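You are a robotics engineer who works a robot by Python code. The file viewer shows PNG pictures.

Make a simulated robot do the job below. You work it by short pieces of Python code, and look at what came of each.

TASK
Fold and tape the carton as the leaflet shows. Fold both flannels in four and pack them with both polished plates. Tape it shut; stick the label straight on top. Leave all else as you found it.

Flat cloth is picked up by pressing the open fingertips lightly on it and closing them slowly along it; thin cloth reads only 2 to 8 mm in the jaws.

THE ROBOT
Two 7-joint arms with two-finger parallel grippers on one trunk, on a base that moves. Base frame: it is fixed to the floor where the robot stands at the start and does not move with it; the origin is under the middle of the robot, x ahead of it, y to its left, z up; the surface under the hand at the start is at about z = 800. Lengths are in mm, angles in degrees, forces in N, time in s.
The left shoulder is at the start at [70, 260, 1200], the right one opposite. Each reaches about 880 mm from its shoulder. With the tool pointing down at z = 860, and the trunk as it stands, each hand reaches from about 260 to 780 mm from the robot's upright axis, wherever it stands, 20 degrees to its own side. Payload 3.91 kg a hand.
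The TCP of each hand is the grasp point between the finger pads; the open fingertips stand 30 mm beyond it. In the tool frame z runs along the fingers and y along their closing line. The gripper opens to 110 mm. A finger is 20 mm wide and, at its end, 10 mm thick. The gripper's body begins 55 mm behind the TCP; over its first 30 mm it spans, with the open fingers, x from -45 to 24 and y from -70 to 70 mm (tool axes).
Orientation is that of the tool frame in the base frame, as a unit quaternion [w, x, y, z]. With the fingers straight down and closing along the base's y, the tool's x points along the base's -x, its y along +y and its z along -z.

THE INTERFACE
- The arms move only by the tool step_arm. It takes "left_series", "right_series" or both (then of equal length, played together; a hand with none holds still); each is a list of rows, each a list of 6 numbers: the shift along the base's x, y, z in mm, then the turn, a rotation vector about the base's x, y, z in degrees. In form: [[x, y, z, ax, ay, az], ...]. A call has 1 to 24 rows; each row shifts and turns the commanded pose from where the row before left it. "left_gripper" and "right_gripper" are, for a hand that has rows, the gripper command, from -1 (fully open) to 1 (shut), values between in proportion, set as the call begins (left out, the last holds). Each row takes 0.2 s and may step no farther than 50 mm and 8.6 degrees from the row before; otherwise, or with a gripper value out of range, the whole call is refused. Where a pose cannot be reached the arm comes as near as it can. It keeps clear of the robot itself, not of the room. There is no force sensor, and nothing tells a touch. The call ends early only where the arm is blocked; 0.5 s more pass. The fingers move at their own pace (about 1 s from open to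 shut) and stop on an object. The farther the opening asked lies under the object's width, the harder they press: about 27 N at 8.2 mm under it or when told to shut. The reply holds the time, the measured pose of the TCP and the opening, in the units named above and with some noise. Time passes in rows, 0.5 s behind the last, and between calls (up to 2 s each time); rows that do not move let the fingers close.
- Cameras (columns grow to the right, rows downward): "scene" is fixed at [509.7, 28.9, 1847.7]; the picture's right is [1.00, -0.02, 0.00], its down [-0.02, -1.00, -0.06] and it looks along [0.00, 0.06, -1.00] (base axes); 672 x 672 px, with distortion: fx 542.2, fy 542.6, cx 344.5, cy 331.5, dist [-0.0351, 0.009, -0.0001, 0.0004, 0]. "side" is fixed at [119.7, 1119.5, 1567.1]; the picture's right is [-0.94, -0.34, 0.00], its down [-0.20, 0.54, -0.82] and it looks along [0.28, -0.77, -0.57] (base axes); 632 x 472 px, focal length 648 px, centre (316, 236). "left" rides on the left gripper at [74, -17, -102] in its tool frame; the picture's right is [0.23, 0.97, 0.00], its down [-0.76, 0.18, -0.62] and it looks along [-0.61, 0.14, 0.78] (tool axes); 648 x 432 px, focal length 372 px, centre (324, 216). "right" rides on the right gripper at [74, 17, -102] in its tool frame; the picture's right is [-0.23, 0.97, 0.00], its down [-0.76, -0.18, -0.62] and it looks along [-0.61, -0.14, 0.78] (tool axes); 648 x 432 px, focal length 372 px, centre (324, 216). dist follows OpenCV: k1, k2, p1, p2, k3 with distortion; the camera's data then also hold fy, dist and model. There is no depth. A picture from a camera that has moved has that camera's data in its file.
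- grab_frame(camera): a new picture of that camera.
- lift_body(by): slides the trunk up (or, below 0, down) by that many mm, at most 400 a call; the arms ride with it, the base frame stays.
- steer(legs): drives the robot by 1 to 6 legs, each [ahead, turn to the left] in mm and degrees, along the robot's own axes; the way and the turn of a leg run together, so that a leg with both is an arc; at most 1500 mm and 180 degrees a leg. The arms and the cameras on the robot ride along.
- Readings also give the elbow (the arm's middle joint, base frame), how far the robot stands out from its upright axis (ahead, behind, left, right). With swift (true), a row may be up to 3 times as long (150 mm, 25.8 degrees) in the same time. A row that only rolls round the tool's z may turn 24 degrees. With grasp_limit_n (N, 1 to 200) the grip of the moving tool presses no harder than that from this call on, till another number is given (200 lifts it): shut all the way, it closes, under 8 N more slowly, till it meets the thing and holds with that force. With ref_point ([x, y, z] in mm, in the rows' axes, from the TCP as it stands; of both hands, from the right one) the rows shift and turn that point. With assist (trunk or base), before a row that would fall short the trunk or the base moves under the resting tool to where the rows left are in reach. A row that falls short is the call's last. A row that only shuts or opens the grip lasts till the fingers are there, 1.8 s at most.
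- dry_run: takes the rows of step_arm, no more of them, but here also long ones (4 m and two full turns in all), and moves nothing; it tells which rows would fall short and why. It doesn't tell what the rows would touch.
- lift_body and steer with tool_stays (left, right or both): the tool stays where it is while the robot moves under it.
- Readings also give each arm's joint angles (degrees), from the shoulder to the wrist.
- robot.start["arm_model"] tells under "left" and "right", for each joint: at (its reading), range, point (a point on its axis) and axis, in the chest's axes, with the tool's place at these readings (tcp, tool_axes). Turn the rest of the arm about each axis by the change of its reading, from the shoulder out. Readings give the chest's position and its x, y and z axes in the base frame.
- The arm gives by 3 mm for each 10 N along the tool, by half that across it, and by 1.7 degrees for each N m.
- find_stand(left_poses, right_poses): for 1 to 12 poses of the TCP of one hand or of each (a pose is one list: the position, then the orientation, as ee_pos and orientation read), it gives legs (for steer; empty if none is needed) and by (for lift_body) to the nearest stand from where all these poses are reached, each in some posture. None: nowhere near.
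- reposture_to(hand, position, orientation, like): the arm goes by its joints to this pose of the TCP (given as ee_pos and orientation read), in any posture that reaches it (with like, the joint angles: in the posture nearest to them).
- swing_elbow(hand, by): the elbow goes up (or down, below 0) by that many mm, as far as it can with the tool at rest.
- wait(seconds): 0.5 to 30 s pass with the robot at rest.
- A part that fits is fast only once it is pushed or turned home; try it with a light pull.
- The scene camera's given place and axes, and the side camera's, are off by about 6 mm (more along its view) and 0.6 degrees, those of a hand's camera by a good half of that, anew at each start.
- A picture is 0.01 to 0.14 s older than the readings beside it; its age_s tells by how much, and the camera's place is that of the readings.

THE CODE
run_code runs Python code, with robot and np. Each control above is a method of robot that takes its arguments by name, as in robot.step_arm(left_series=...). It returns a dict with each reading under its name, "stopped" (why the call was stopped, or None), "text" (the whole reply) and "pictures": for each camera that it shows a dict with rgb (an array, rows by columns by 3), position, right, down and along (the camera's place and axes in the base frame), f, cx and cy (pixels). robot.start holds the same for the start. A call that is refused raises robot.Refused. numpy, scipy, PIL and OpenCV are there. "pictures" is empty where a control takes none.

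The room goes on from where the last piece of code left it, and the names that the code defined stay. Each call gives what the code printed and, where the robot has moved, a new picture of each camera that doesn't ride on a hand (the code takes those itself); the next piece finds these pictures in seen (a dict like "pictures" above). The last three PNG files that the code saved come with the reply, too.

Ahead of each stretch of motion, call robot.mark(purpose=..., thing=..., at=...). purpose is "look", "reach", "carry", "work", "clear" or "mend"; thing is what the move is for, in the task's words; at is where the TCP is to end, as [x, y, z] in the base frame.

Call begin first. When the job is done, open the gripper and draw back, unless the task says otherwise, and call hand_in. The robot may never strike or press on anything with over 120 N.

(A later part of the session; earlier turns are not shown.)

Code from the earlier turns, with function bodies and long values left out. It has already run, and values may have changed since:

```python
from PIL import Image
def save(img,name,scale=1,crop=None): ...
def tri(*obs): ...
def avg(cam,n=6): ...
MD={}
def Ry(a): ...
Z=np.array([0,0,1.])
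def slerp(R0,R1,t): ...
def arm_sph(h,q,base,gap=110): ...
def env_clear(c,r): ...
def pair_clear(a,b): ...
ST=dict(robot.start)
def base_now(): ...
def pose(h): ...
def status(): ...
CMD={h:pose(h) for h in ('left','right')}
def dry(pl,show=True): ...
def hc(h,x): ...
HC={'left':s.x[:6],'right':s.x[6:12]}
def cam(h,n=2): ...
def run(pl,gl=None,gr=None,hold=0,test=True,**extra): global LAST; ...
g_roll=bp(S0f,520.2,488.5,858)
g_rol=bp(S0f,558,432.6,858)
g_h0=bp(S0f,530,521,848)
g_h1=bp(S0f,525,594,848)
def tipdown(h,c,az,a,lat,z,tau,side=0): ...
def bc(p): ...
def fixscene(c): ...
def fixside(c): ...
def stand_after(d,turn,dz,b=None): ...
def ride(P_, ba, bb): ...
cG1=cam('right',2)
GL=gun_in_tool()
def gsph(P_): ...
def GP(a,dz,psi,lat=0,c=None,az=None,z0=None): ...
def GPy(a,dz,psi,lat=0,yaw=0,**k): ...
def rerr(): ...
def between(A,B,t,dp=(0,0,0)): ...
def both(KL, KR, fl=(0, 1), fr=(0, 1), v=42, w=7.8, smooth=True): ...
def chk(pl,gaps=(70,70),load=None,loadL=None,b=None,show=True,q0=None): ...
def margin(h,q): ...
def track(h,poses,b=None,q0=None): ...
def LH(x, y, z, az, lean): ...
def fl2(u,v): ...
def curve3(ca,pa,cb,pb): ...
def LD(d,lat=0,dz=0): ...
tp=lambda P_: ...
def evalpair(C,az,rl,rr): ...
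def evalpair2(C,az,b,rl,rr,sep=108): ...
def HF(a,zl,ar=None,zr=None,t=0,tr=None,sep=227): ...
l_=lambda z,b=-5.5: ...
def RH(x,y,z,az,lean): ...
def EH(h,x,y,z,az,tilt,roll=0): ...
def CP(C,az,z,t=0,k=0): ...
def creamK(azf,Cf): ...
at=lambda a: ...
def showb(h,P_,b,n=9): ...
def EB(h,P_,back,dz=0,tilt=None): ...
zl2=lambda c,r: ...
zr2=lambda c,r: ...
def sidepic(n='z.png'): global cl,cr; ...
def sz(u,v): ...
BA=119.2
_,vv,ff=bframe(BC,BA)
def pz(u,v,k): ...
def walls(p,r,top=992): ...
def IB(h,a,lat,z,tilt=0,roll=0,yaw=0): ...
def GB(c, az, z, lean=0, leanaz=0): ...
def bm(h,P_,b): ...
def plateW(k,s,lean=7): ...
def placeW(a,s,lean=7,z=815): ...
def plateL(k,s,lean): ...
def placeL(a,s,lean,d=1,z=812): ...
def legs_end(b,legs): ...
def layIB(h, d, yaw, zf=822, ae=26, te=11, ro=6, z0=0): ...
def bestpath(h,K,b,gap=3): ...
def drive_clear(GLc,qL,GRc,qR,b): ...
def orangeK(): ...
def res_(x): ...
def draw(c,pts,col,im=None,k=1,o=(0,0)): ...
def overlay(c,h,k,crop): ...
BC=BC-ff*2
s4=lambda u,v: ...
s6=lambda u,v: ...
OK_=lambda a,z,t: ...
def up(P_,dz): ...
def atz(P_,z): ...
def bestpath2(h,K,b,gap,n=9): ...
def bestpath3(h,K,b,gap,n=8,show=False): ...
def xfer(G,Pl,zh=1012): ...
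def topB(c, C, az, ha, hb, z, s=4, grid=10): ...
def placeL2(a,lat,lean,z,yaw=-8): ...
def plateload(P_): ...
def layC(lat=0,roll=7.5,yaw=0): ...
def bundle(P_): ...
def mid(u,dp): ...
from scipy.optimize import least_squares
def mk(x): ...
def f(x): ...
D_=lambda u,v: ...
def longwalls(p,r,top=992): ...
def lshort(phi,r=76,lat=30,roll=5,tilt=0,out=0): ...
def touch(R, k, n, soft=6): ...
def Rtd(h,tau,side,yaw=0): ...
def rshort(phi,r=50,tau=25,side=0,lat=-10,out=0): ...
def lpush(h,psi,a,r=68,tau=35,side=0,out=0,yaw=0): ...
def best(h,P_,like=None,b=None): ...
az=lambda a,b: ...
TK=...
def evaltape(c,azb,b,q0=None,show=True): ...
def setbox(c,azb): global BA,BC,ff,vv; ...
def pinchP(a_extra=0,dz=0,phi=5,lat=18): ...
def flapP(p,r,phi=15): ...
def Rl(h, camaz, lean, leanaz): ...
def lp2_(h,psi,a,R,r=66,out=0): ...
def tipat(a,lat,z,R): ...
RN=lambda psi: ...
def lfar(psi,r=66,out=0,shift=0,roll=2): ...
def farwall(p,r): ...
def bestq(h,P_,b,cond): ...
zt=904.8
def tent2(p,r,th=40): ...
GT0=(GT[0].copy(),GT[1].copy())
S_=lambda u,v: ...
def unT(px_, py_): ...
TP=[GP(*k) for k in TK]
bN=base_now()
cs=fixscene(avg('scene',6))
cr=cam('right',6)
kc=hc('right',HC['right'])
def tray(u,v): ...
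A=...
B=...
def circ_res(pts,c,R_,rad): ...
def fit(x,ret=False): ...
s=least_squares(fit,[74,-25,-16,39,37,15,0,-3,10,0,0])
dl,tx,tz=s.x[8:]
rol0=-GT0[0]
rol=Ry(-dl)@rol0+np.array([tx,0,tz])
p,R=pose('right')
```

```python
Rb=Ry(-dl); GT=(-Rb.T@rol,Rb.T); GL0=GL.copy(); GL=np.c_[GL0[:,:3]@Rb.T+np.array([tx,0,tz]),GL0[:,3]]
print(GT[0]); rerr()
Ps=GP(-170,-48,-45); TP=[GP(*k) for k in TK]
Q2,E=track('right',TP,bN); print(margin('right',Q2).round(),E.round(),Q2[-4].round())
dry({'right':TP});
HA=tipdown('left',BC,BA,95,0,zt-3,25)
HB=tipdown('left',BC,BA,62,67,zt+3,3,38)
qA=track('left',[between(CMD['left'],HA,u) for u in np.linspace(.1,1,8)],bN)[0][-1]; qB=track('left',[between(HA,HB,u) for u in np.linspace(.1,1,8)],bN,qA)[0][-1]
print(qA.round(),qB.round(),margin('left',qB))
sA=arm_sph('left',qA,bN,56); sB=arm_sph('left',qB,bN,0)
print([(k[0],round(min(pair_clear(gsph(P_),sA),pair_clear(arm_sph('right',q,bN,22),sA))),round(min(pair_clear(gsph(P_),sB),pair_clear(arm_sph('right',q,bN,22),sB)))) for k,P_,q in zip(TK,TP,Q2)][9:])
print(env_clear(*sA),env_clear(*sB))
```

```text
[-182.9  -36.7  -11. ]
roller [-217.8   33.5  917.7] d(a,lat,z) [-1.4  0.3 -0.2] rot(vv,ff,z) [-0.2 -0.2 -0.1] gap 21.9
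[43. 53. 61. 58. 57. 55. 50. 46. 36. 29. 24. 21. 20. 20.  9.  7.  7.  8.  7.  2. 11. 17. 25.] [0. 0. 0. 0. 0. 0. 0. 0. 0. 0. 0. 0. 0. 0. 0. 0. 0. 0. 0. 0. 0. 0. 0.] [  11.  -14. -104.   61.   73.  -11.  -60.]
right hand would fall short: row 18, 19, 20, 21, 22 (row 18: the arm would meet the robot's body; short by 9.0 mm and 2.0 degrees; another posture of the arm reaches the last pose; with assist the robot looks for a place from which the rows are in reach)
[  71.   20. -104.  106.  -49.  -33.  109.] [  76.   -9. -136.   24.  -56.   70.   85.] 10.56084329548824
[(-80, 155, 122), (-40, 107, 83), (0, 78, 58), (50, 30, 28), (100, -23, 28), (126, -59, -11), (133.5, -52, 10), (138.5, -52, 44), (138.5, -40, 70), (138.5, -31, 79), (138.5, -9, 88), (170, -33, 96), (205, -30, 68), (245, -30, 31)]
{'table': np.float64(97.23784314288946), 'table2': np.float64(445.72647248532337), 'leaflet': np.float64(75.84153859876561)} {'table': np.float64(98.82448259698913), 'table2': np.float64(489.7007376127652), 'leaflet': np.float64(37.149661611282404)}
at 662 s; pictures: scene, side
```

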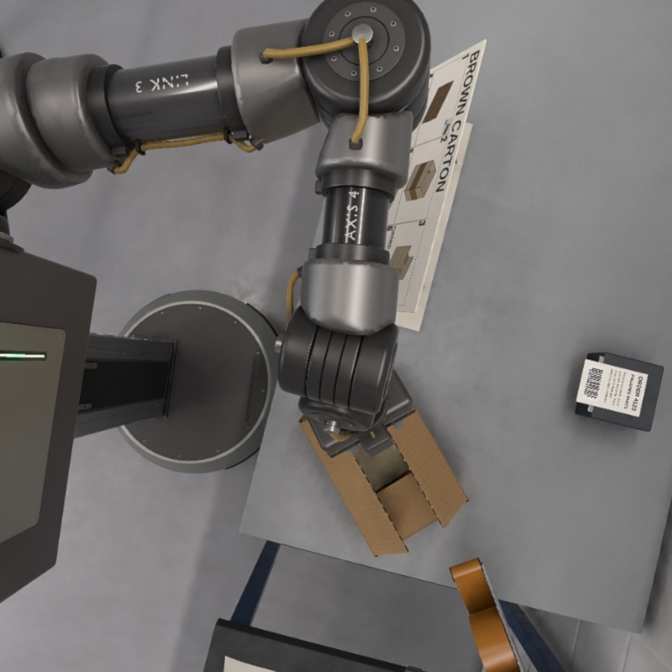

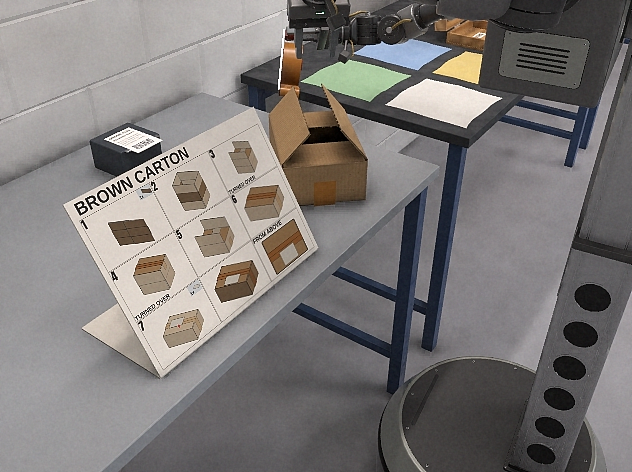

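```python
q_now=np.array(ST['right_joint angles'],float)
for d,t,dz in [(0,0,0),(0,0,-20),(0,0,-40),(0,0,30),(0,4,0),(0,8,0),(-25,0,0),(-25,4,0),(20,4,0),(0,4,-20),(0,8,-20),(0,-4,0)]:
    b_=stand_after(d,t,dz,bN); Q2,E=track('right',TP,b_,q_now); m=margin('right',Q2)
    qB,mB=bestq('left',HB,b_,lambda q:q[:,2]<-60)
    pc=None
    if qB is not None:
        sB=arm_sph('left',qB,b_,0); pc=min(min(pair_clear(gsph(P_),sB),pair_clear(arm_sph('right',q,b_,22),sB)) for P_,q in list(zip(TP,Q2))[12:])
    print(d,t,dz,'start',round(m[:3].min()),'end',m[14:21].round(),Q2[19].round(),'| B',round(mB),None if pc is None else round(pc))
```

```text
0 0 0 start 43 end [ 9.  7.  7.  8.  7.  2. 11.] [  11.  -14. -104.   61.   73.  -11.  -60.] | B 12 11
0 0 -20 start 49 end [ 9.  7.  7.  8.  8.  4. 11.] [  11.  -13. -103.   68.   73.  -12.  -65.] | B 16 11
0 0 -40 start 54 end [8. 7. 8. 9. 8. 5. 9.] [  10.  -12. -101.   74.   72.  -12.  -71.] | B 19 19
0 0 30 start 30 end [ 9.  7.  6.  7.  5. -2. 11.] [  10.  -17. -105.   50.   73.   -8.  -52.] | B 5 8
0 4 0 start 49 end [ 9.  8.  8.  9.  8.  3. 12.] [  8. -13. -98.  64.  73.  -8. -63.] | B 1 -9
0 8 0 start 53 end [ 9.  9.  9. 10.  9.  4. 12.] [  6. -11. -93.  67.  73.  -5. -66.] | B -1 -60
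-25 0 0 start 29 end [ 8.  5.  4.  5.  7.  5. 10.] [  16.  -15. -109.   58.   75.  -17.  -54.] | B -1 -72
-25 4 0 start 38 end [ 8.  6.  5.  6.  8.  6. 11.] [  14.  -13. -102.   62.   74.  -13.  -58.] | B -1 None
20 4 0 start 55 end [11. 10. 10. 11.  6.  1.  9.] [  5. -12. -96.  66.  72.  -4. -67.] | B 11 13
0 4 -20 start 54 end [ 9.  8.  9. 10.  8.  5. 10.] [  8. -12. -96.  71.  72.  -8. -69.] | B 5 -4
0 8 -20 start 54 end [10. 10. 10. 11.  9.  5. 10.] [  5. -10. -91.  73.  71.  -5. -72.] | B -1 -86
0 -4 0 start 35 end [ 9.  7.  6.  7.  6.  1. 11.] [  13.  -16. -111.   58.   74.  -15.  -56.] | B 23 28
at 662 s; pictures: none, as the robot has not moved
```

```python
print(MD['right']['rg'].T.round())
for k in [(126,9.6,30),(138.5,-15,60),(138.5,-60,80),(138.5,-60,70)]:
    print(k); showb('right',GP(*k),bN,6)
base_keys=[(-170,-48,-45),(-140.5,-4,-31),(-126,10.5,-14),(-80,10.3,5),(-20,9.6,10),(50,9.6,10),(100,9.6,16),(126,9.6,30),(133.5,8.6,38),(138.5,5,45)]
for end in ([(138.5,-15,60),(138.5,-40,75),(138.5,-60,80)],[(138.5,-15,54),(138.5,-35,64),(138.5,-58,68)],[(138.5,-15,50),(138.5,-35,60),(138.5,-58,62)]):
    print(end); dry({'right':[GP(*k) for k in base_keys+end]})
```

```text
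[[ -66.  -23. -147.    2.  -84. -115. -172.]
 [ 170.  147.  147.  144.   84.  115.  172.]]
(126, 9.6, 30)
   [  91  -17 -137  121  -15 -105  120] 1341.0 6.0
   [  86  -13 -129  121  -30 -106  124] 1309.0 9.0
   [  74   -7 -115  120  -58 -108  131] 1241.0 8.0
   [  64   -4 -103  119  -78 -110  135] 1184.0 5.0
   [ 20   2 -86 120  67 -40 -47] 1001.0 17.0
   [  8  -1 -72 120  51 -38 -51] 984.0 21.0
   [ -6  -8 -55 121  30 -35 -56] 987.0 0.0
(138.5, -15, 60)
   [  20   -9 -106   93   81  -28  -62] 1008.0 3.0
   [  17   -8 -102   94   77  -25  -64] 1002.0 7.0
   [  17   -8 -101   94   76  -24  -64] 1000.0 8.0
   [ 14  -8 -98  95  73 -22 -65] 997.0 11.0
   [ 11  -7 -93  95  68 -20 -67] 992.0 13.0
   [  9  -7 -92  96  66 -19 -68] 991.0 12.0
   [  7  -7 -88  96  63 -18 -69] 989.0 10.0
   [  3  -8 -83  97  58 -15 -72] 987.0 7.0
   [  3  -8 -83  97  57 -15 -72] 987.0 7.0
   [ -1  -8 -78  98  52 -12 -75] 987.0 3.0
   [ -3  -9 -75  98  49 -12 -76] 988.0 1.0
(138.5, -60, 80)
   [  19  -18 -123   56   84  -28  -51] 1018.0 0.0
   [  18  -17 -120   57   82  -24  -52] 1015.0 2.0
   [  15  -16 -115   58   79  -20  -54] 1011.0 3.0
   [  14  -15 -111   59   78  -17  -56] 1008.0 3.0
   [  12  -15 -106   61   74  -12  -59] 1004.0 2.0
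   [  10  -14 -103   62   73  -10  -60] 1003.0 2.0
   [  7 -14 -97  63  68  -5 -64] 999.0 1.0
   [  5 -14 -94  64  66  -2 -66] 998.0 0.0
(138.5, -60, 70)
   [  21  -13 -118   71   84  -28  -52] 1014.0 0.0
   [  18  -12 -112   72   79  -22  -54] 1007.0 5.0
   [  14  -11 -105   74   75  -18  -57] 1001.0 9.0
   [ 10 -10 -99  75  70 -12 -61] 995.0 8.0
   [  6 -10 -91  77  63  -7 -65] 992.0 6.0
   [  1 -10 -83  79  56  -2 -70] 990.0 2.0
[(138.5, -15, 60), (138.5, -40, 75), (138.5, -60, 80)]
right hand would fall short: row 11, 12, 13 (row 11: the arm would meet the robot's body; short by 9.0 mm and 2.0 degrees; the last pose is in reach with the trunk moved by -750.0 mm; with assist the robot looks for a place from which the rows are in reach)
[(138.5, -15, 54), (138.5, -35, 64), (138.5, -58, 68)]
right hand would fall short: row 12, 13 (row 12: the arm would meet the robot's body; short by 23.0 mm and 5.0 degrees; the last pose is in reach with the trunk moved by -150.0 mm; with assist the robot looks for a place from which the rows are in reach)
[(138.5, -15, 50), (138.5, -35, 60), (138.5, -58, 62)]
right hand would fall short: row 13 (row 13: the arm would meet the robot's body; short by 19.0 mm and 1.0 degrees; the last pose is in reach with the trunk moved by -100.0 mm; with assist the robot looks for a place from which the rows are in reach)
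at 662 s; pictures: scene, side
```

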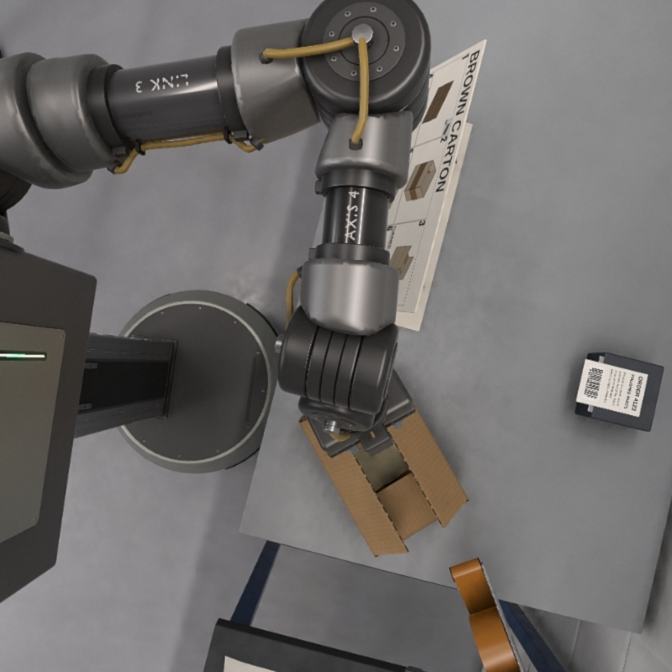

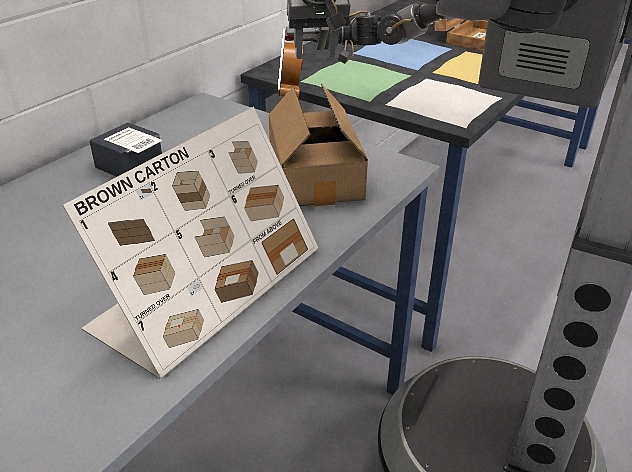

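```python
endk=[(138.5,-15,60),(138.5,-40,74),(138.5,-60,78),(170,-60,55),(205,-60,30),(245,-60,8)]
for d,t in [(-20,0),(-35,0),(-50,0),(-20,-4),(-35,-4),(-35,4),(0,-6),(-20,-8)]:
    b_=stand_after(d,t,0,bN)
    r=dry({'right':[ride(GP(*k),bN,b_) for k in base_keys+endk]},False)
    Q2,E=track('right',TP,b_,q_now); m=margin('right',Q2)
    print(d,t,r['text'][:110],'| start',round(m[:3].min()),'end',m[14:21].round())
```

```text
-20 0 right hand would fall short: row 11, 12, 13, 14, 15 (row 11: the arm would meet the robot's body; short by 11. | start 33 end [ 8.  6.  5.  6.  8.  4. 10.]
-35 0 right hand would fall short: row 12, 13, 14 (row 12: the arm would meet the robot's body; short by 68.0 mm and | start 21 end [7. 4. 3. 4. 6. 5. 9.]
-50 0 right hand would fall short: row 1, 12, 13, 14 (row 1: the arm is stretched; short by 8.0 mm and 1.0 degrees;  | start 18 end [20. 15. 13. 12. 11.  6. 14.]
-20 -4 right hand would fall short: row 11, 12, 13, 14, 15 (row 11: the arm would meet the robot's body; short by 30. | start 18 end [8. 4. 3. 4. 7. 2. 9.]
-35 -4 right hand would fall short: row 1, 11, 12, 13, 14, 15 (row 1: the arm is stretched; short by 12.0 mm and 2.0  | start 21 end [20. 15. 13. 12.  9.  3. 12.]
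-35 4 right hand would fall short: row 12, 13, 14 (row 12: the arm would meet the robot's body; short by 44.0 mm and | start 33 end [ 7.  5.  4.  5.  7.  7. 10.]
0 -6 right hand would fall short: row 11, 12, 13, 14, 15 (row 11: the arm would meet the robot's body; short by 52. | start 29 end [ 9.  6.  5.  6.  5. -0. 10.]
-20 -8 right hand would fall short: row 1, 11, 12, 13, 14, 15 (row 1: the arm is stretched; short by 19.0 mm and 2.0  | start 17 end [20. 15. 12. 11.  6. -0. 10.]
at 662 s; pictures: scene, side
```

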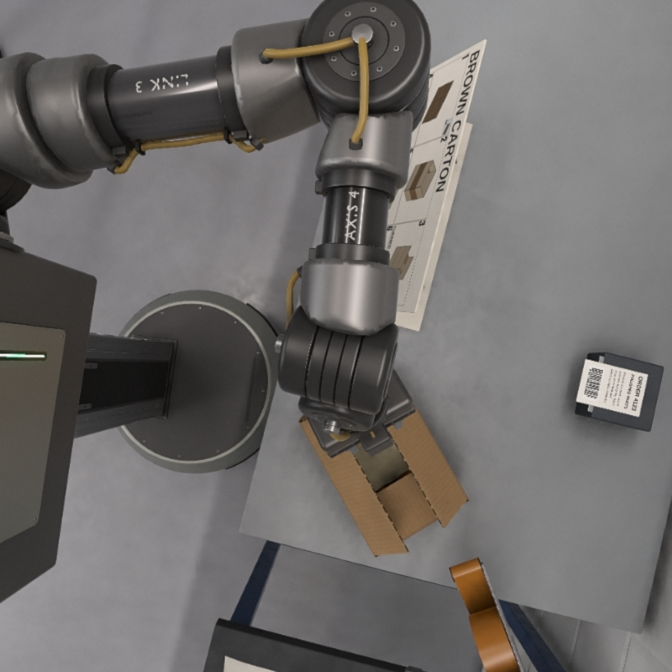

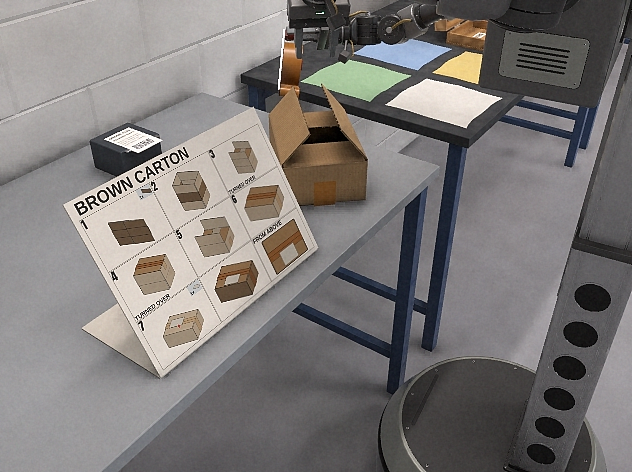

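```python
for d,t,dz in [(0,4,0),(0,8,0),(0,12,0),(20,4,0),(20,8,0),(20,12,0),(35,8,0),(35,14,0),(0,0,-30),(0,0,-60),(20,8,-30)]:
    b_=stand_after(d,t,dz,bN)
    r=dry({'right':[ride(GP(*k),bN,b_) for k in base_keys+endk]},False)
    Q2,E=track('right',TP,b_,q_now); m=margin('right',Q2)
    print(d,t,dz,r['text'][:135],'| start',round(m[:3].min()),'end',m[14:21].round())
```

```text
0 4 0 right hand would fall short: row 12, 13, 14 (row 12: the arm would meet the robot's body; short by 45.0 mm and 9.0 degrees; another pos | start 49 end [ 9.  8.  8.  9.  8.  3. 12.]
0 8 0 right hand would fall short: row 12, 13, 14 (row 12: the arm would meet the robot's body; short by 20.0 mm and 4.0 degrees; another pos | start 53 end [ 9.  9.  9. 10.  9.  4. 12.]
0 12 0 right hand would fall short: row 13, 14 (row 13: the arm would meet the robot's body; short by 32.0 mm and 4.0 degrees; another posture | start 52 end [ 9.  9.  9. 10.  9.  5. 11.]
20 4 0 right hand would fall short: row 12, 13, 14 (row 12: the arm would meet the robot's body; short by 45.0 mm and 9.0 degrees; another pos | start 55 end [11. 10. 10. 11.  6.  1.  9.]
20 8 0 right hand would fall short: row 12, 13, 14 (row 12: the arm would meet the robot's body; short by 23.0 mm and 5.0 degrees; another pos | start 55 end [11. 10. 11. 12.  6.  2.  8.]
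20 12 0 right hand would fall short: row 12, 13, 14 (row 12: the arm would meet the robot's body; short by 7.0 mm and 1.0 degrees; another post | start 53 end [11. 11. 11. 12.  6.  2.  8.]
35 8 0 right hand would fall short: row 12, 13, 14 (row 12: the arm would meet the robot's body; short by 23.0 mm and 5.0 degrees; another pos | start 55 end [12. 12. 12. 10.  4. -0.  6.]
35 14 0 right hand would fall short: row 13, 14 (row 13: the arm would meet the robot's body; short by 32.0 mm and 4.0 degrees; another posture | start 50 end [12. 12. 13. 10.  4.  1.  6.]
0 0 -30 right hand would fall short: row 10, 11, 12, 13, 14, 15 (row 10: the arm would meet the robot's body; short by 7.0 mm and 2.0 degrees;  | start 51 end [ 8.  7.  7.  9.  8.  4. 10.]
0 0 -60 right hand would fall short: row 8, 9, 10, 11, 12, 13, 14, 15 (row 8: the arm would meet the robot's body; short by 3.0 mm and 1.0 degr | start 55 end [ 9.  8.  9. 10.  7.  5.  7.]
20 8 -30 right hand would fall short: row 8, 9, 10, 12, 13, 14 (row 8: the arm would meet the robot's body; short by 21.0 mm and 4.0 degrees; an | start 55 end [13. 13. 10.  8.  5.  2.  5.]
at 662 s; pictures: scene, side
```

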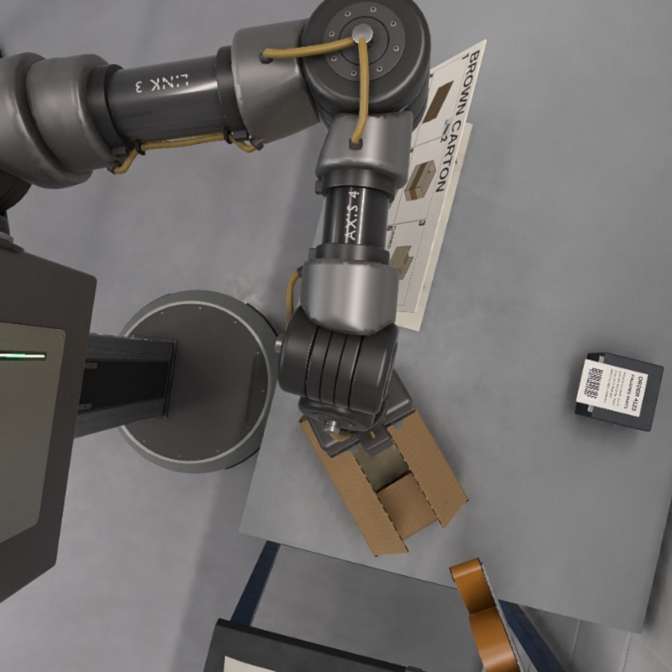

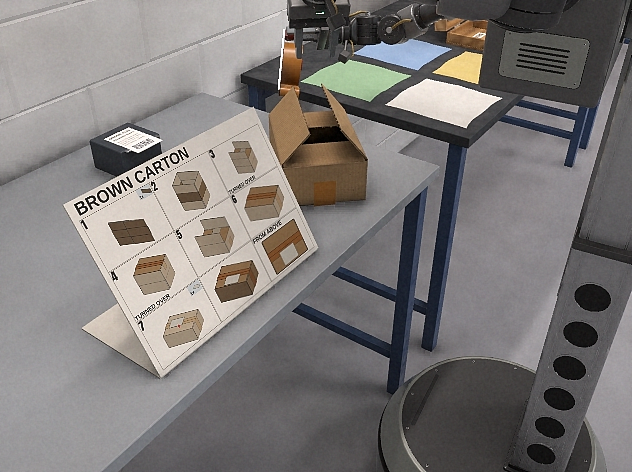

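```python
import re
def short(r):
    t=r['text']
    if 'every row' in t: return 'OK'
    return re.sub(r'right hand would fall short: ','',t)[:105]
for d,t,dz in [(0,0,30),(0,4,30),(0,8,30),(0,8,60),(0,12,30),(-15,12,0),(-30,12,0),(-30,16,0),(-15,12,30),(0,16,0),(0,20,0)]:
    b_=stand_after(d,t,dz,bN)
    r=dry({'right':[ride(GP(*k),bN,b_) for k in base_keys+endk]},False)
    print(d,t,dz,short(r))
for yw in (-3,-6,3,6):
    r=dry({'right':[GP(*k) for k in base_keys[:-2]]+[GPy(*k,0,yw) for k in base_keys[-2:]+endk]},False); print('yaw',yw,short(r))
```

```text
0 0 30 row 12, 13, 14 (row 12: the arm would meet the robot's body; short by 68.0 mm and 14.0 degrees; another p
0 4 30 row 12, 13, 14 (row 12: the arm would meet the robot's body; short by 41.0 mm and 8.0 degrees; another po
0 8 30 row 12, 13, 14 (row 12: the arm would meet the robot's body; short by 23.0 mm and 5.0 degrees; another po
0 8 60 row 12, 13, 14 (row 12: the arm would meet the robot's body; short by 32.0 mm and 7.0 degrees; another po
0 12 30 row 12, 13, 14 (row 12: the arm would meet the robot's body; short by 10.0 mm and 2.0 degrees; another po
-15 12 0 row 13, 14 (row 13: the arm would meet the robot's body; short by 32.0 mm and 4.0 degrees; another postur
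-30 12 0 row 13, 14 (row 13: the arm would meet the robot's body; short by 31.0 mm and 4.0 degrees; another postur
-30 16 0 row 13 (row 13: the arm would meet the robot's body; short by 8.0 mm and 1.0 degrees; another posture of 
-15 12 30 row 12, 13, 14 (row 12: the arm would meet the robot's body; short by 8.0 mm and 2.0 degrees; another pos
0 16 0 row 13 (row 13: the arm would meet the robot's body; short by 11.0 mm and 1.0 degrees; another posture of
0 20 0 OK
yaw -3 row 10, 11, 12, 13, 14, 15 (row 10: the arm would meet the robot's body; short by 6.0 mm and 1.0 degrees;
yaw -6 row 9, 10, 11, 12, 13, 14, 15 (row 9: the arm would meet the robot's body; short by 3.0 mm and 1.0 degree
yaw 3 row 12, 13, 14 (row 12: the arm would meet the robot's body; short by 23.0 mm and 5.0 degrees; another po
yaw 6 OK
at 662 s; pictures: scene, side
```

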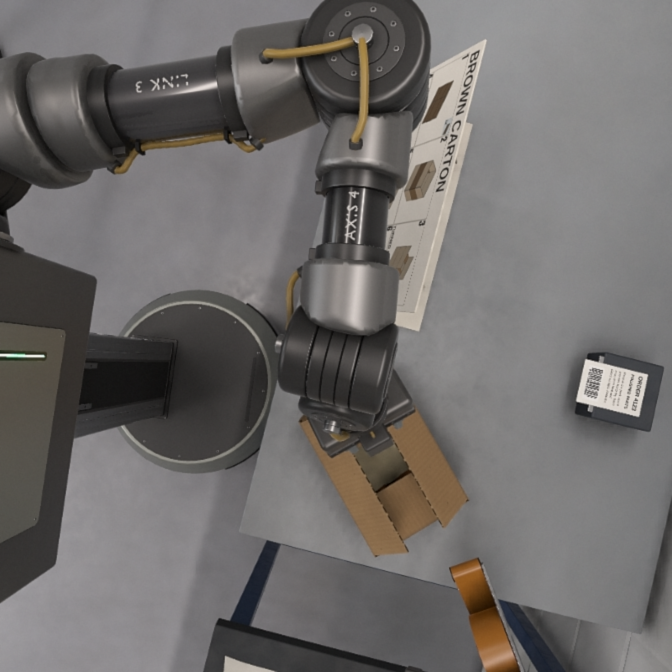

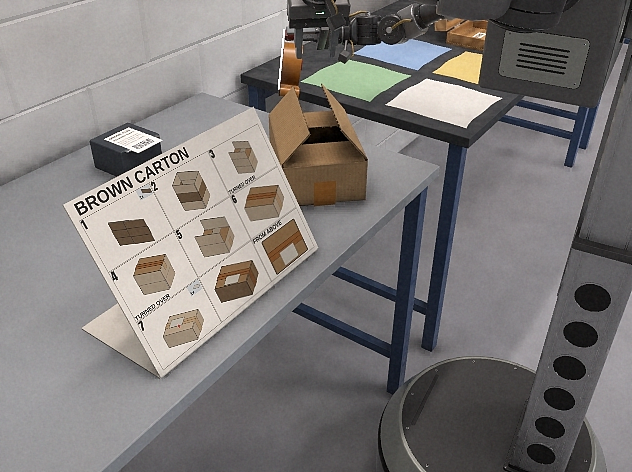

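```python
def setgun(dl_,tx_,tz_):
    global GT,GL
    Rb=Ry(-dl_); t=np.array([tx_,0,tz_]); rol=Rb@(-GT0[0])+t; GT=(-Rb.T@rol,Rb.T); GL=np.c_[GL0[:,:3]@Rb.T+t,GL0[:,3]]
for d_ in (0,-2,-4):
    setgun(d_,0.9+0.16*d_,0.18*d_); print(d_,short(dry({'right':[GP(*k) for k in base_keys+endk]},False)))
setgun(0,0.9,0); Rn=GP(-175,78,-45); setgun(dl,tx,tz)
rolw=Rn[0]+Rn[1]@rol; print('roller',bc(rolw))
RLp=Rl('left',0,42,-32)
def lpusher(lat,dz=0,da=0,gap=54):
    C=np.array([(x,y,30.) for x in (-10,10) for y in (-gap/2-10,gap/2+10)])@RLp.T; i=(C@ff).argmin(); j=np.argsort(C@ff)[:2]
    off=0.7*C[i]+0.3*C[j].mean(0); off=off+ff*(C[i]@ff-off@ff)
    b_=bc(rolw); return (BC+vv*(b_[0]-3+da)+ff*lat+Z*(b_[2]+dz)-off,RLp)
KL=[between(CMD['left'],lpusher(95,25,25),0.55),lpusher(92,8,8),lpusher(74)]
plN=both(KL,[Rn],fl=(0,1),fr=(0,0.6),v=42)
Q=chk(plN,gaps=(54,22),load=gsph); dry(plN)
plP={'left':[lpusher(l) for l in (62,48,34,23,19)]}
Qp=chk(plP,gaps=(54,22),q0={'left':Q['left'][-1],'right':Q['right'][-1]})
print(np.array([bc(p+30*R[:,2]) for p,R in plN['left']]).round().astype(int).tolist())
```

```text
0 OK
-2 OK
-4 OK
roller [-177.    33.1  984.8]
n 10 {'ikerrl': (-46, 8), 'Ltent': (45, 9), 'load-arm': (14, 9), 'loadrtent': (33, 9)} {'left': (4, [79, -15, -139, 19, 0, 49, 129]), 'right': (48, [52, 48, -77, 73, 18, 18, 116])}
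left hand would fall short: row 8, 9 (row 8: joint 3 at its end (1 is at the shoulder); short by 9.0 mm and 1.0 degrees; no clear posture reaches the last pose from here; it does with the base 100.0 mm ahead and 0.0 to the left; with assist the robot looks for a place from which the rows are in reach)
n 5 {'ikerrl': (-35, 0), 'Ltent': (38, 3)} {'left': (5, [78, -18, -141, 19, 0, 46, 132])}
[[63, 18, 1111], [32, 34, 1096], [0, 50, 1081], [-32, 65, 1065], [-64, 80, 1049], [-95, 94, 1032], [-126, 109, 1014], [-158, 122, 997], [-189, 123, 980], [-190, 109, 976]]
at 662 s; pictures: scene, side
```

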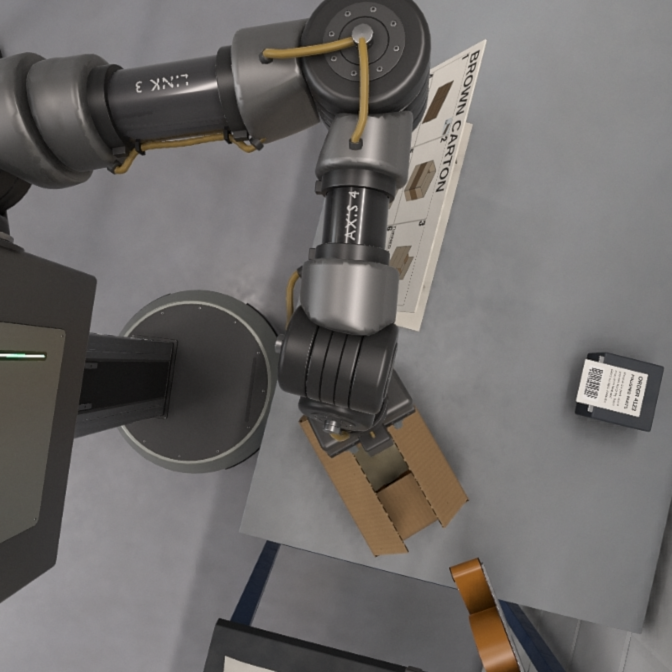

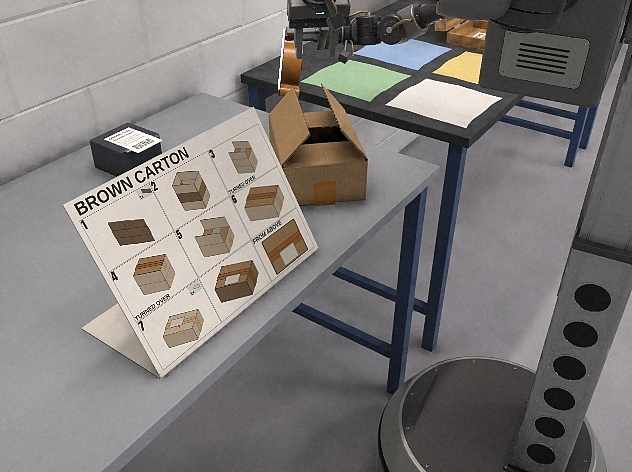

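```python
L0=-25
setgun(0,0.9,0); Rn=GP(-105,112,-45,L0); setgun(dl,tx,tz)
rolw=Rn[0]+Rn[1]@rol; print('roller',bc(rolw))
RLp=Rl('left',0,40,-28)
KL=[between(CMD['left'],lpusher(L0+92,25,25),0.55),lpusher(L0+88,8,8),lpusher(L0+73)]
Rm=(CMD['right'][0]+(Rn[0]-CMD['right'][0])*np.array([0.35,0.35,0.7]),slerp(CMD['right'][1],Rn[1],0.5))
plN=both(KL,[Rm,Rn],fl=(0,1),fr=(0,0.75),v=42)
Q=chk(plN,gaps=(54,22),load=gsph); r1=dry(plN)
plP={'left':[lpusher(L0+l) for l in (62,48,34,23,18.5)]}
Qp=chk(plP,gaps=(54,22),q0={'left':Q['left'][-1],'right':Q['right'][-1]})
r2=dry({'left':plN['left']+plP['left']})
print([round(pair_clear(gsph(P_),arm_sph('left',q,bN,54))) for P_,q in zip(plN['right'],Q['left'])])
```

```text
roller [-107.     8.1 1018.8]
n 8 {'Ltent': (48, 7), 'load-arm': (8, 7), 'loadrtent': (26, 3)} {'left': (15, [80, 0, -96, 46, -45, 19, 88]), 'right': (49, [51, 55, -79, 95, 20, 3, 112])}
every row is in reach
n 5 {'Ltent': (35, 4)} {'left': (23, [78, 1, -92, 59, -45, 8, 94])}
every row is in reach
[314, 254, 192, 129, 66, 32, 21, 8]
at 662 s; pictures: scene, side
```

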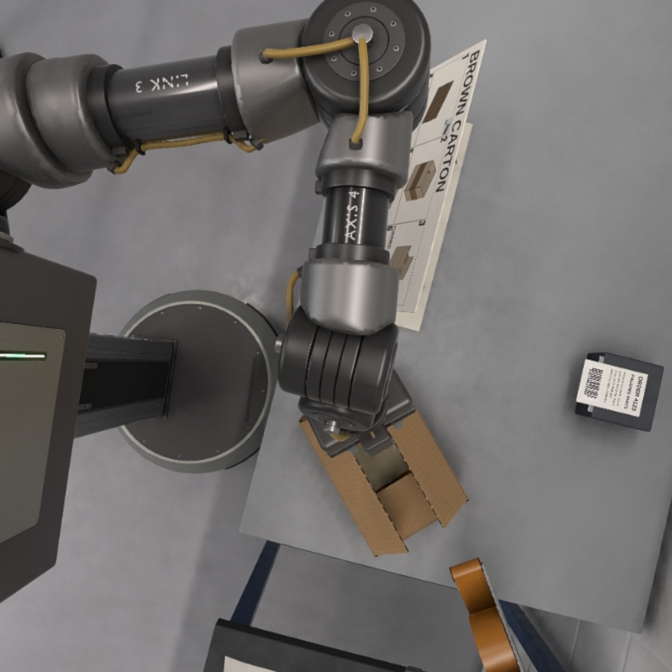

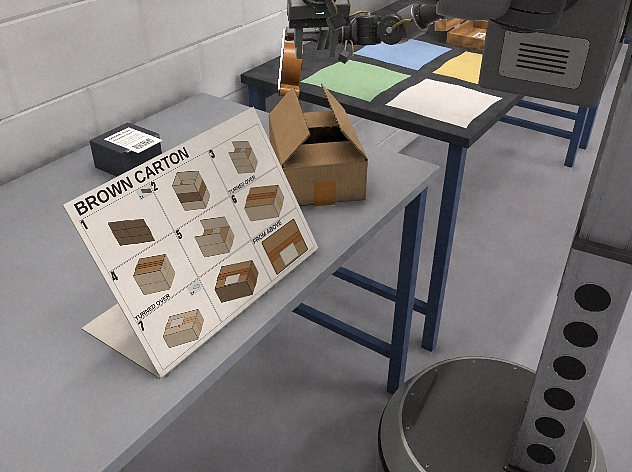

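```python
robot.mark(purpose='mend',thing='tape gun, pivoted in the grip',at=plP['left'][-1][0].tolist())
ok=run(plN); status(); rerr()
cl=cam('left',3); cs=fixscene(avg('scene',3)); cd=fixside(avg('side',3))
save(cl,'l.png',2); save(cs,'s.png',4,crop=(340,450,540,650)); save(cd,'d.png',5,crop=(240,0,380,120))
```

```text
err {'left': ([-0.1, 0.9, 0.7], 0.1, 54.1), 'right': ([-0.4, -0.1, 0.7], 0.3, 21.9)}
left joints allow a turn about the tool's z of: [300.0, -160.0]
right joints allow a turn about the tool's z of: [60.0, -300.0]
left [ 704.2 -177.5 1035.3] z [0.01, -0.64, -0.77] x [-0.48, 0.67, -0.57] gap 54.1 q [80, 0, -96, 46, -45, 19, 88]
right [ 666.7 -377.2 1119.6] z [0.88, 0.48, -0.0] x [-0.34, 0.62, -0.71] gap 21.9 q [52, 55, -81, 95, 20, 3, 113]
base [54.5, -14.2, -8.0, 1356.6] t 664.5
roller [-106.6    7.  1019.8] d(a,lat,z) [ 0.5 -1.1  0.9] rot(vv,ff,z) [0.2 0.1 0.1] gap 21.9
at 665 s; pictures: scene, side, l.png, s.png, d.png
```

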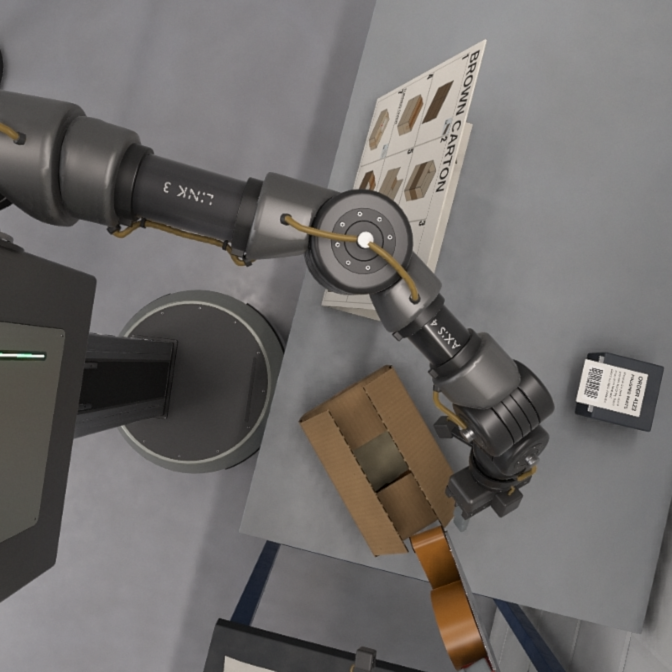

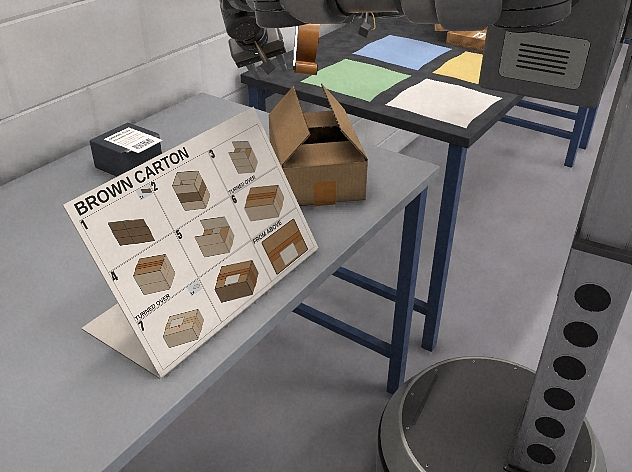

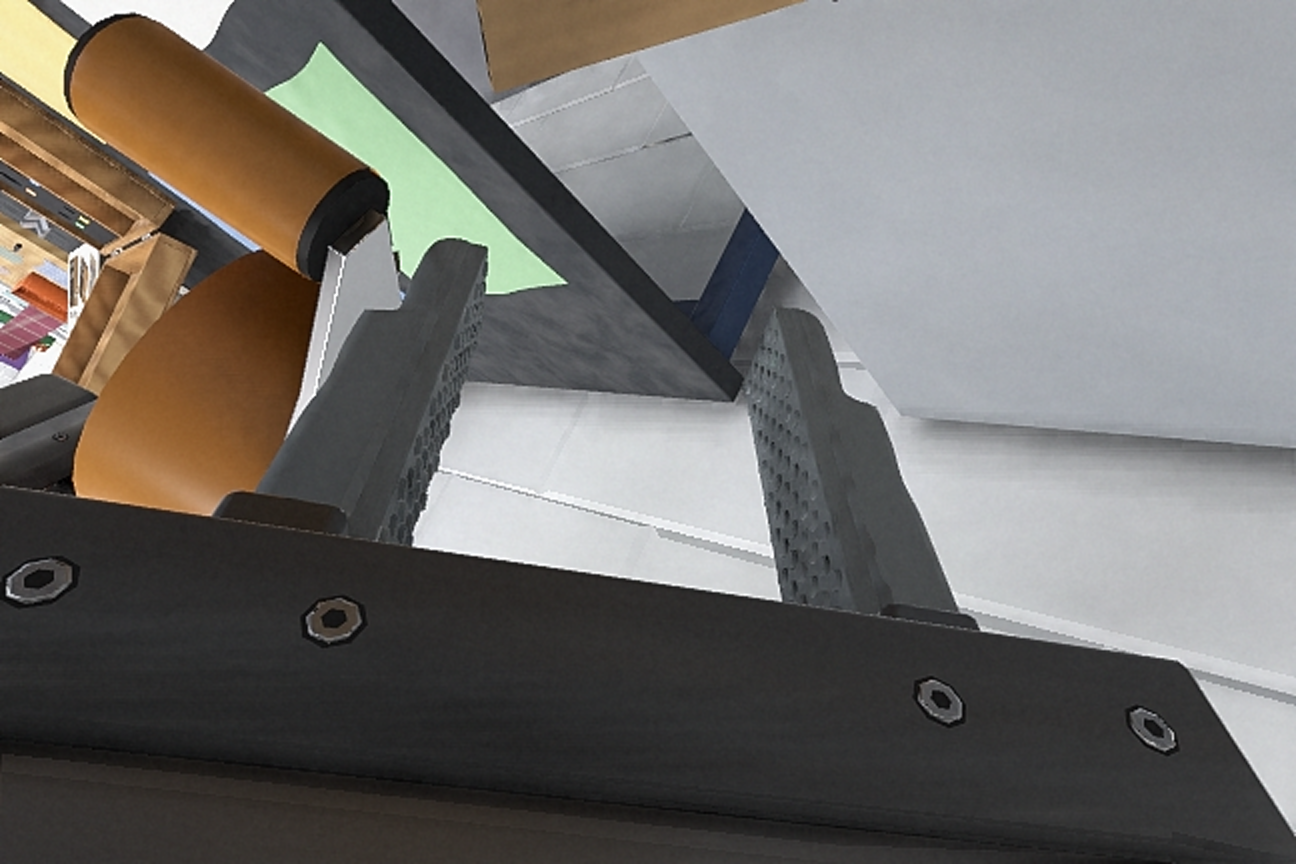

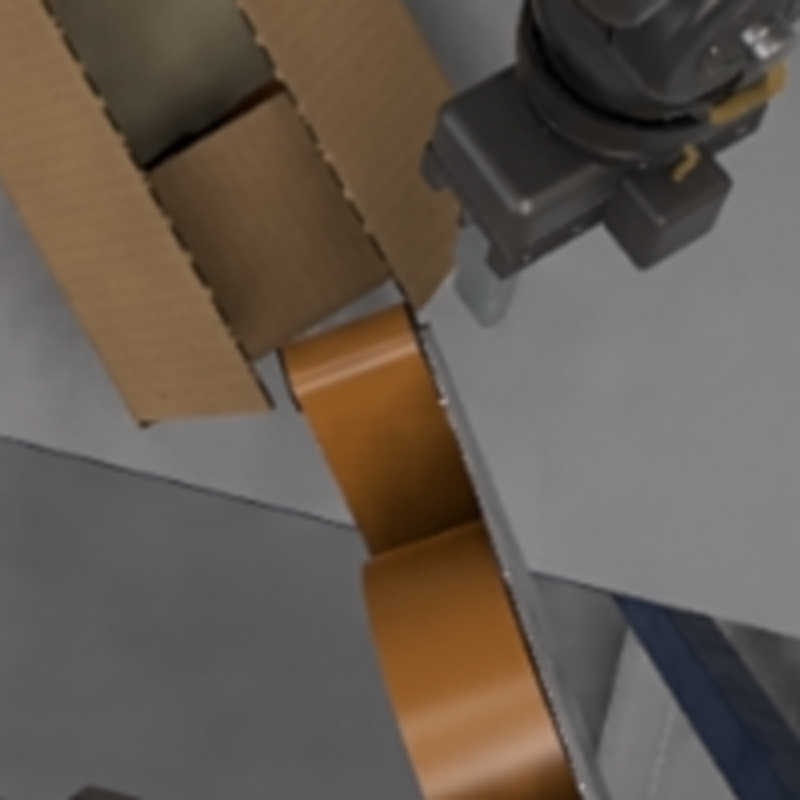

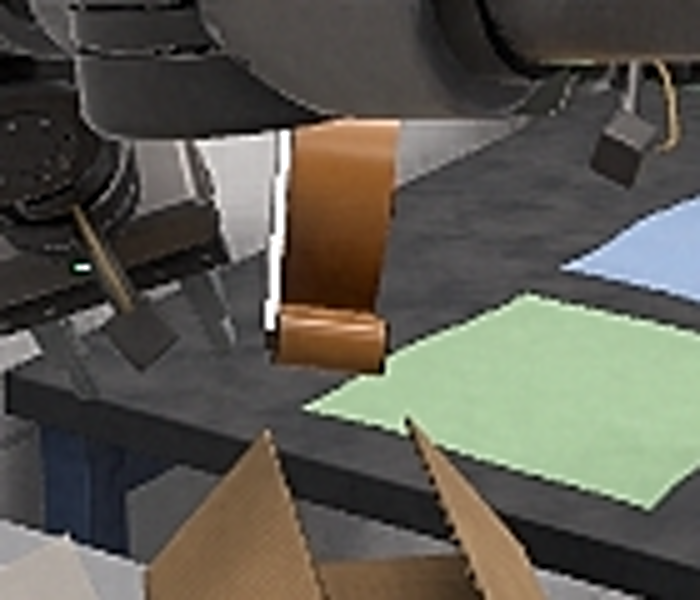

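```python
Sx=lambda u,v:(cs,340+(u+.5)/4-.5,450+(v+.5)/4-.5); Dx=lambda u,v:(cd,240+(u+.5)/5-.5,(v+.5)/5-.5)
p,e=tri((cl,365/2,233/2),Sx(425,328)); print('plate end',bc(p).round(1),e)
p,e=tri(Dx(268,328),Sx(425,328)); print('plate end sd',bc(p).round(1),e)
p,e=tri(Dx(237,343),Sx(487,322)); print('finger sd',bc(p).round(1),e)
P_=pose('left'); print([bc(P_[0]+P_[1]@np.array([x,y,30.])).round(1).tolist() for x in(-10,10) for y in (-37,37)])
```

```text
plate end [-113.8   32.9 1020.7] [0.3, 0.3]
plate end sd [-112.4   33.7 1025.4] [0.5, 0.5]
finger sd [-125.    50.8 1014.8] [3.6, 3.6]
[[-123.0, 50.3, 1029.1], [-130.2, 120.5, 1006.9], [-106.7, 48.3, 1017.8], [-113.9, 118.5, 995.5]]
at 665 s; pictures: none, as the robot has not moved
```

```python
plP={'left':[lpusher(L0+l,3,-5) for l in (62,50,37,26,20,18.5)]}
ok=run(plP); rerr()
cr=cam('right',4); save(cr,'b.png',3,crop=(0,0,420,290)); cl=cam('left',2); save(cl,'l.png',1.5)
```

```text
err {'left': ([0.3, 2.0, -0.3], 0.5, 53.6)}
left joints allow a turn about the tool's z of: [310.0, -140.0]
roller [-108.     3.7 1020.2] d(a,lat,z) [-1.  -4.4  1.4] rot(vv,ff,z) [0.6 0.1 0.6] gap 21.9
at 666 s; pictures: scene, side, b.png, l.png
```

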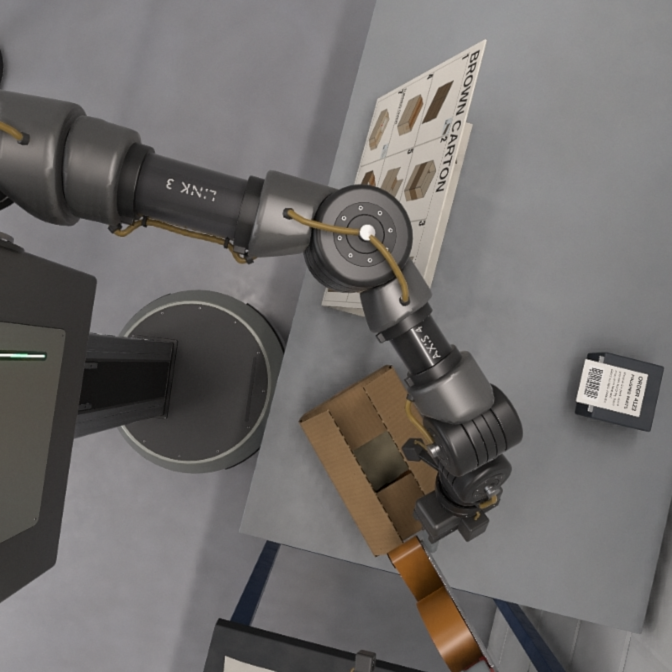

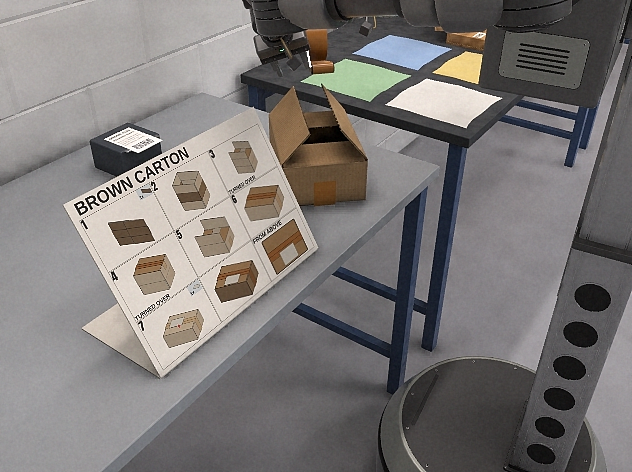

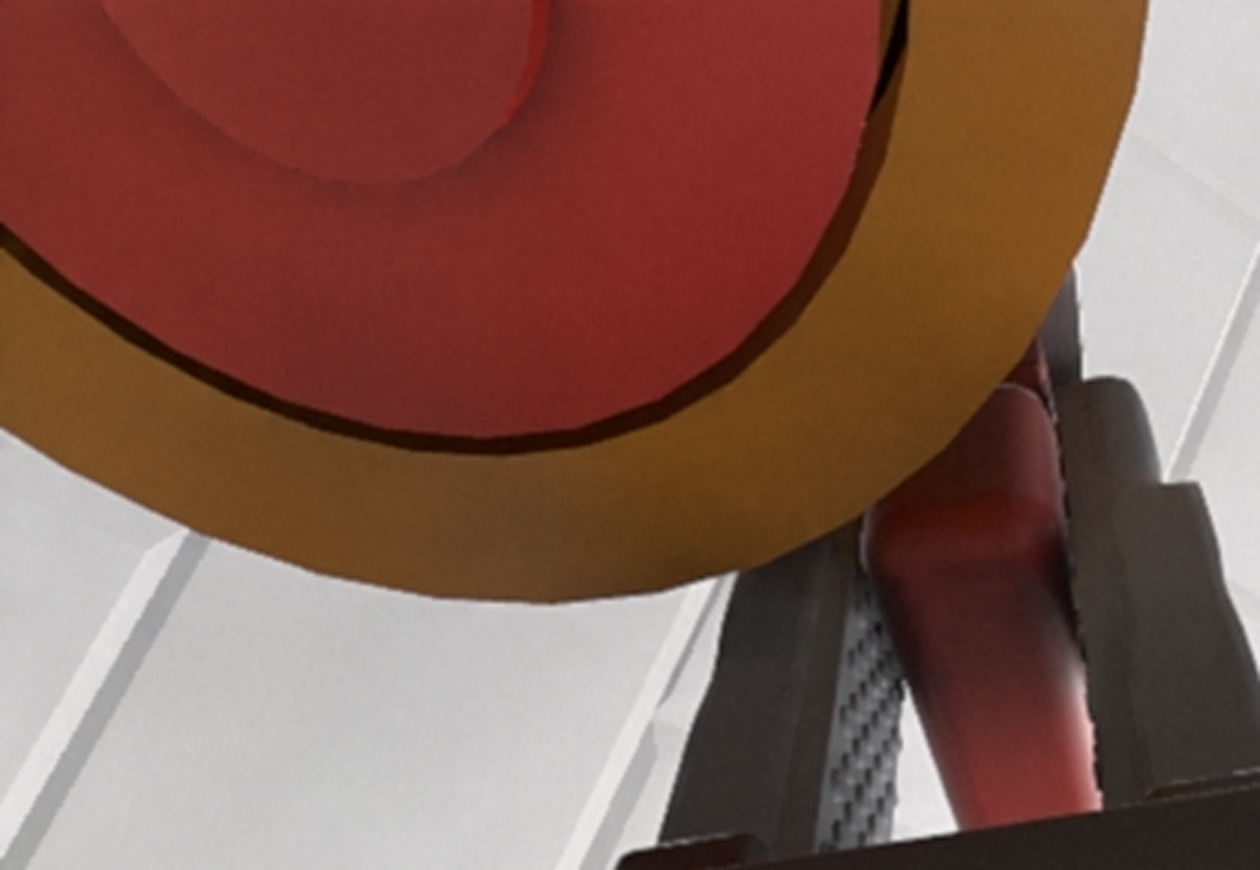

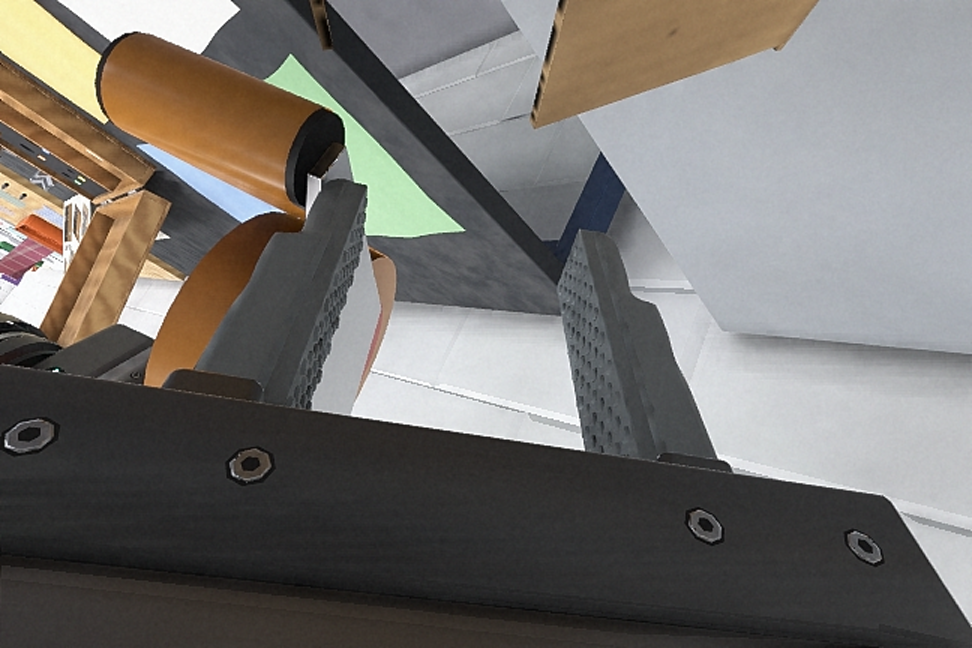

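```python
setgun(0.3,0.2,0)
HA=tipdown('left',BC,BA,95,0,zt-4.5,25)
PL=CMD['left']
KL=[(PL[0]+ff*16+vv*25+Z*8,PL[1]),(tipdown('left',BC,BA,20,18,1030,30,8)),tipdown('left',BC,BA,85,1,1005,26),tipdown('left',BC,BA,95,0,970,25),tipdown('left',BC,BA,95,0,930,25),HA]
KR=[GP(-150,95,-45,-17),GP(-174,40,-45,-4),GP(-170,-48,-45)]
plS=both(KL,KR,fl=(0,1),fr=(0.08,0.9),v=34,w=7.5)
Q=chk(plS,gaps=(78,22),load=gsph); r=dry(plS)
print(np.array([bc(p+30*R[:,2]) for p,R in plS['left']]).round().astype(int).tolist())
print([round(tent2(*gsph(P_))) for P_ in plS['right']],[round(pair_clear(gsph(P_),arm_sph('left',q,bN,78))) for P_,q in zip(plS['right'],Q['left'])])
```

```text
n 11 {'Ltent': (-30, 10), 'load-arm': (-1, 0), 'loadrtable': (32, 10), 'loadrtent': (17, 3)} {'left': (21, [69, 21, -100, 105, -52, -34, 107]), 'right': (42, [43, 33, -76, 44, 27, 34, 116])}
every row is in reach
[[-114, 37, 1019], [-83, 46, 1024], [-50, 39, 1027], [-17, 29, 1029], [15, 19, 1030], [48, 10, 1025], [78, 2, 1011], [94, 0, 982], [95, 0, 948], [95, 0, 914], [95, 0, 900]]
[27, 27, 20, 17, 25, 29, 29, 28, 26, 25, 25] [0, 30, 83, 136, 183, 223, 255, 267, 263, 255, 252]
at 666 s; pictures: scene, side
```

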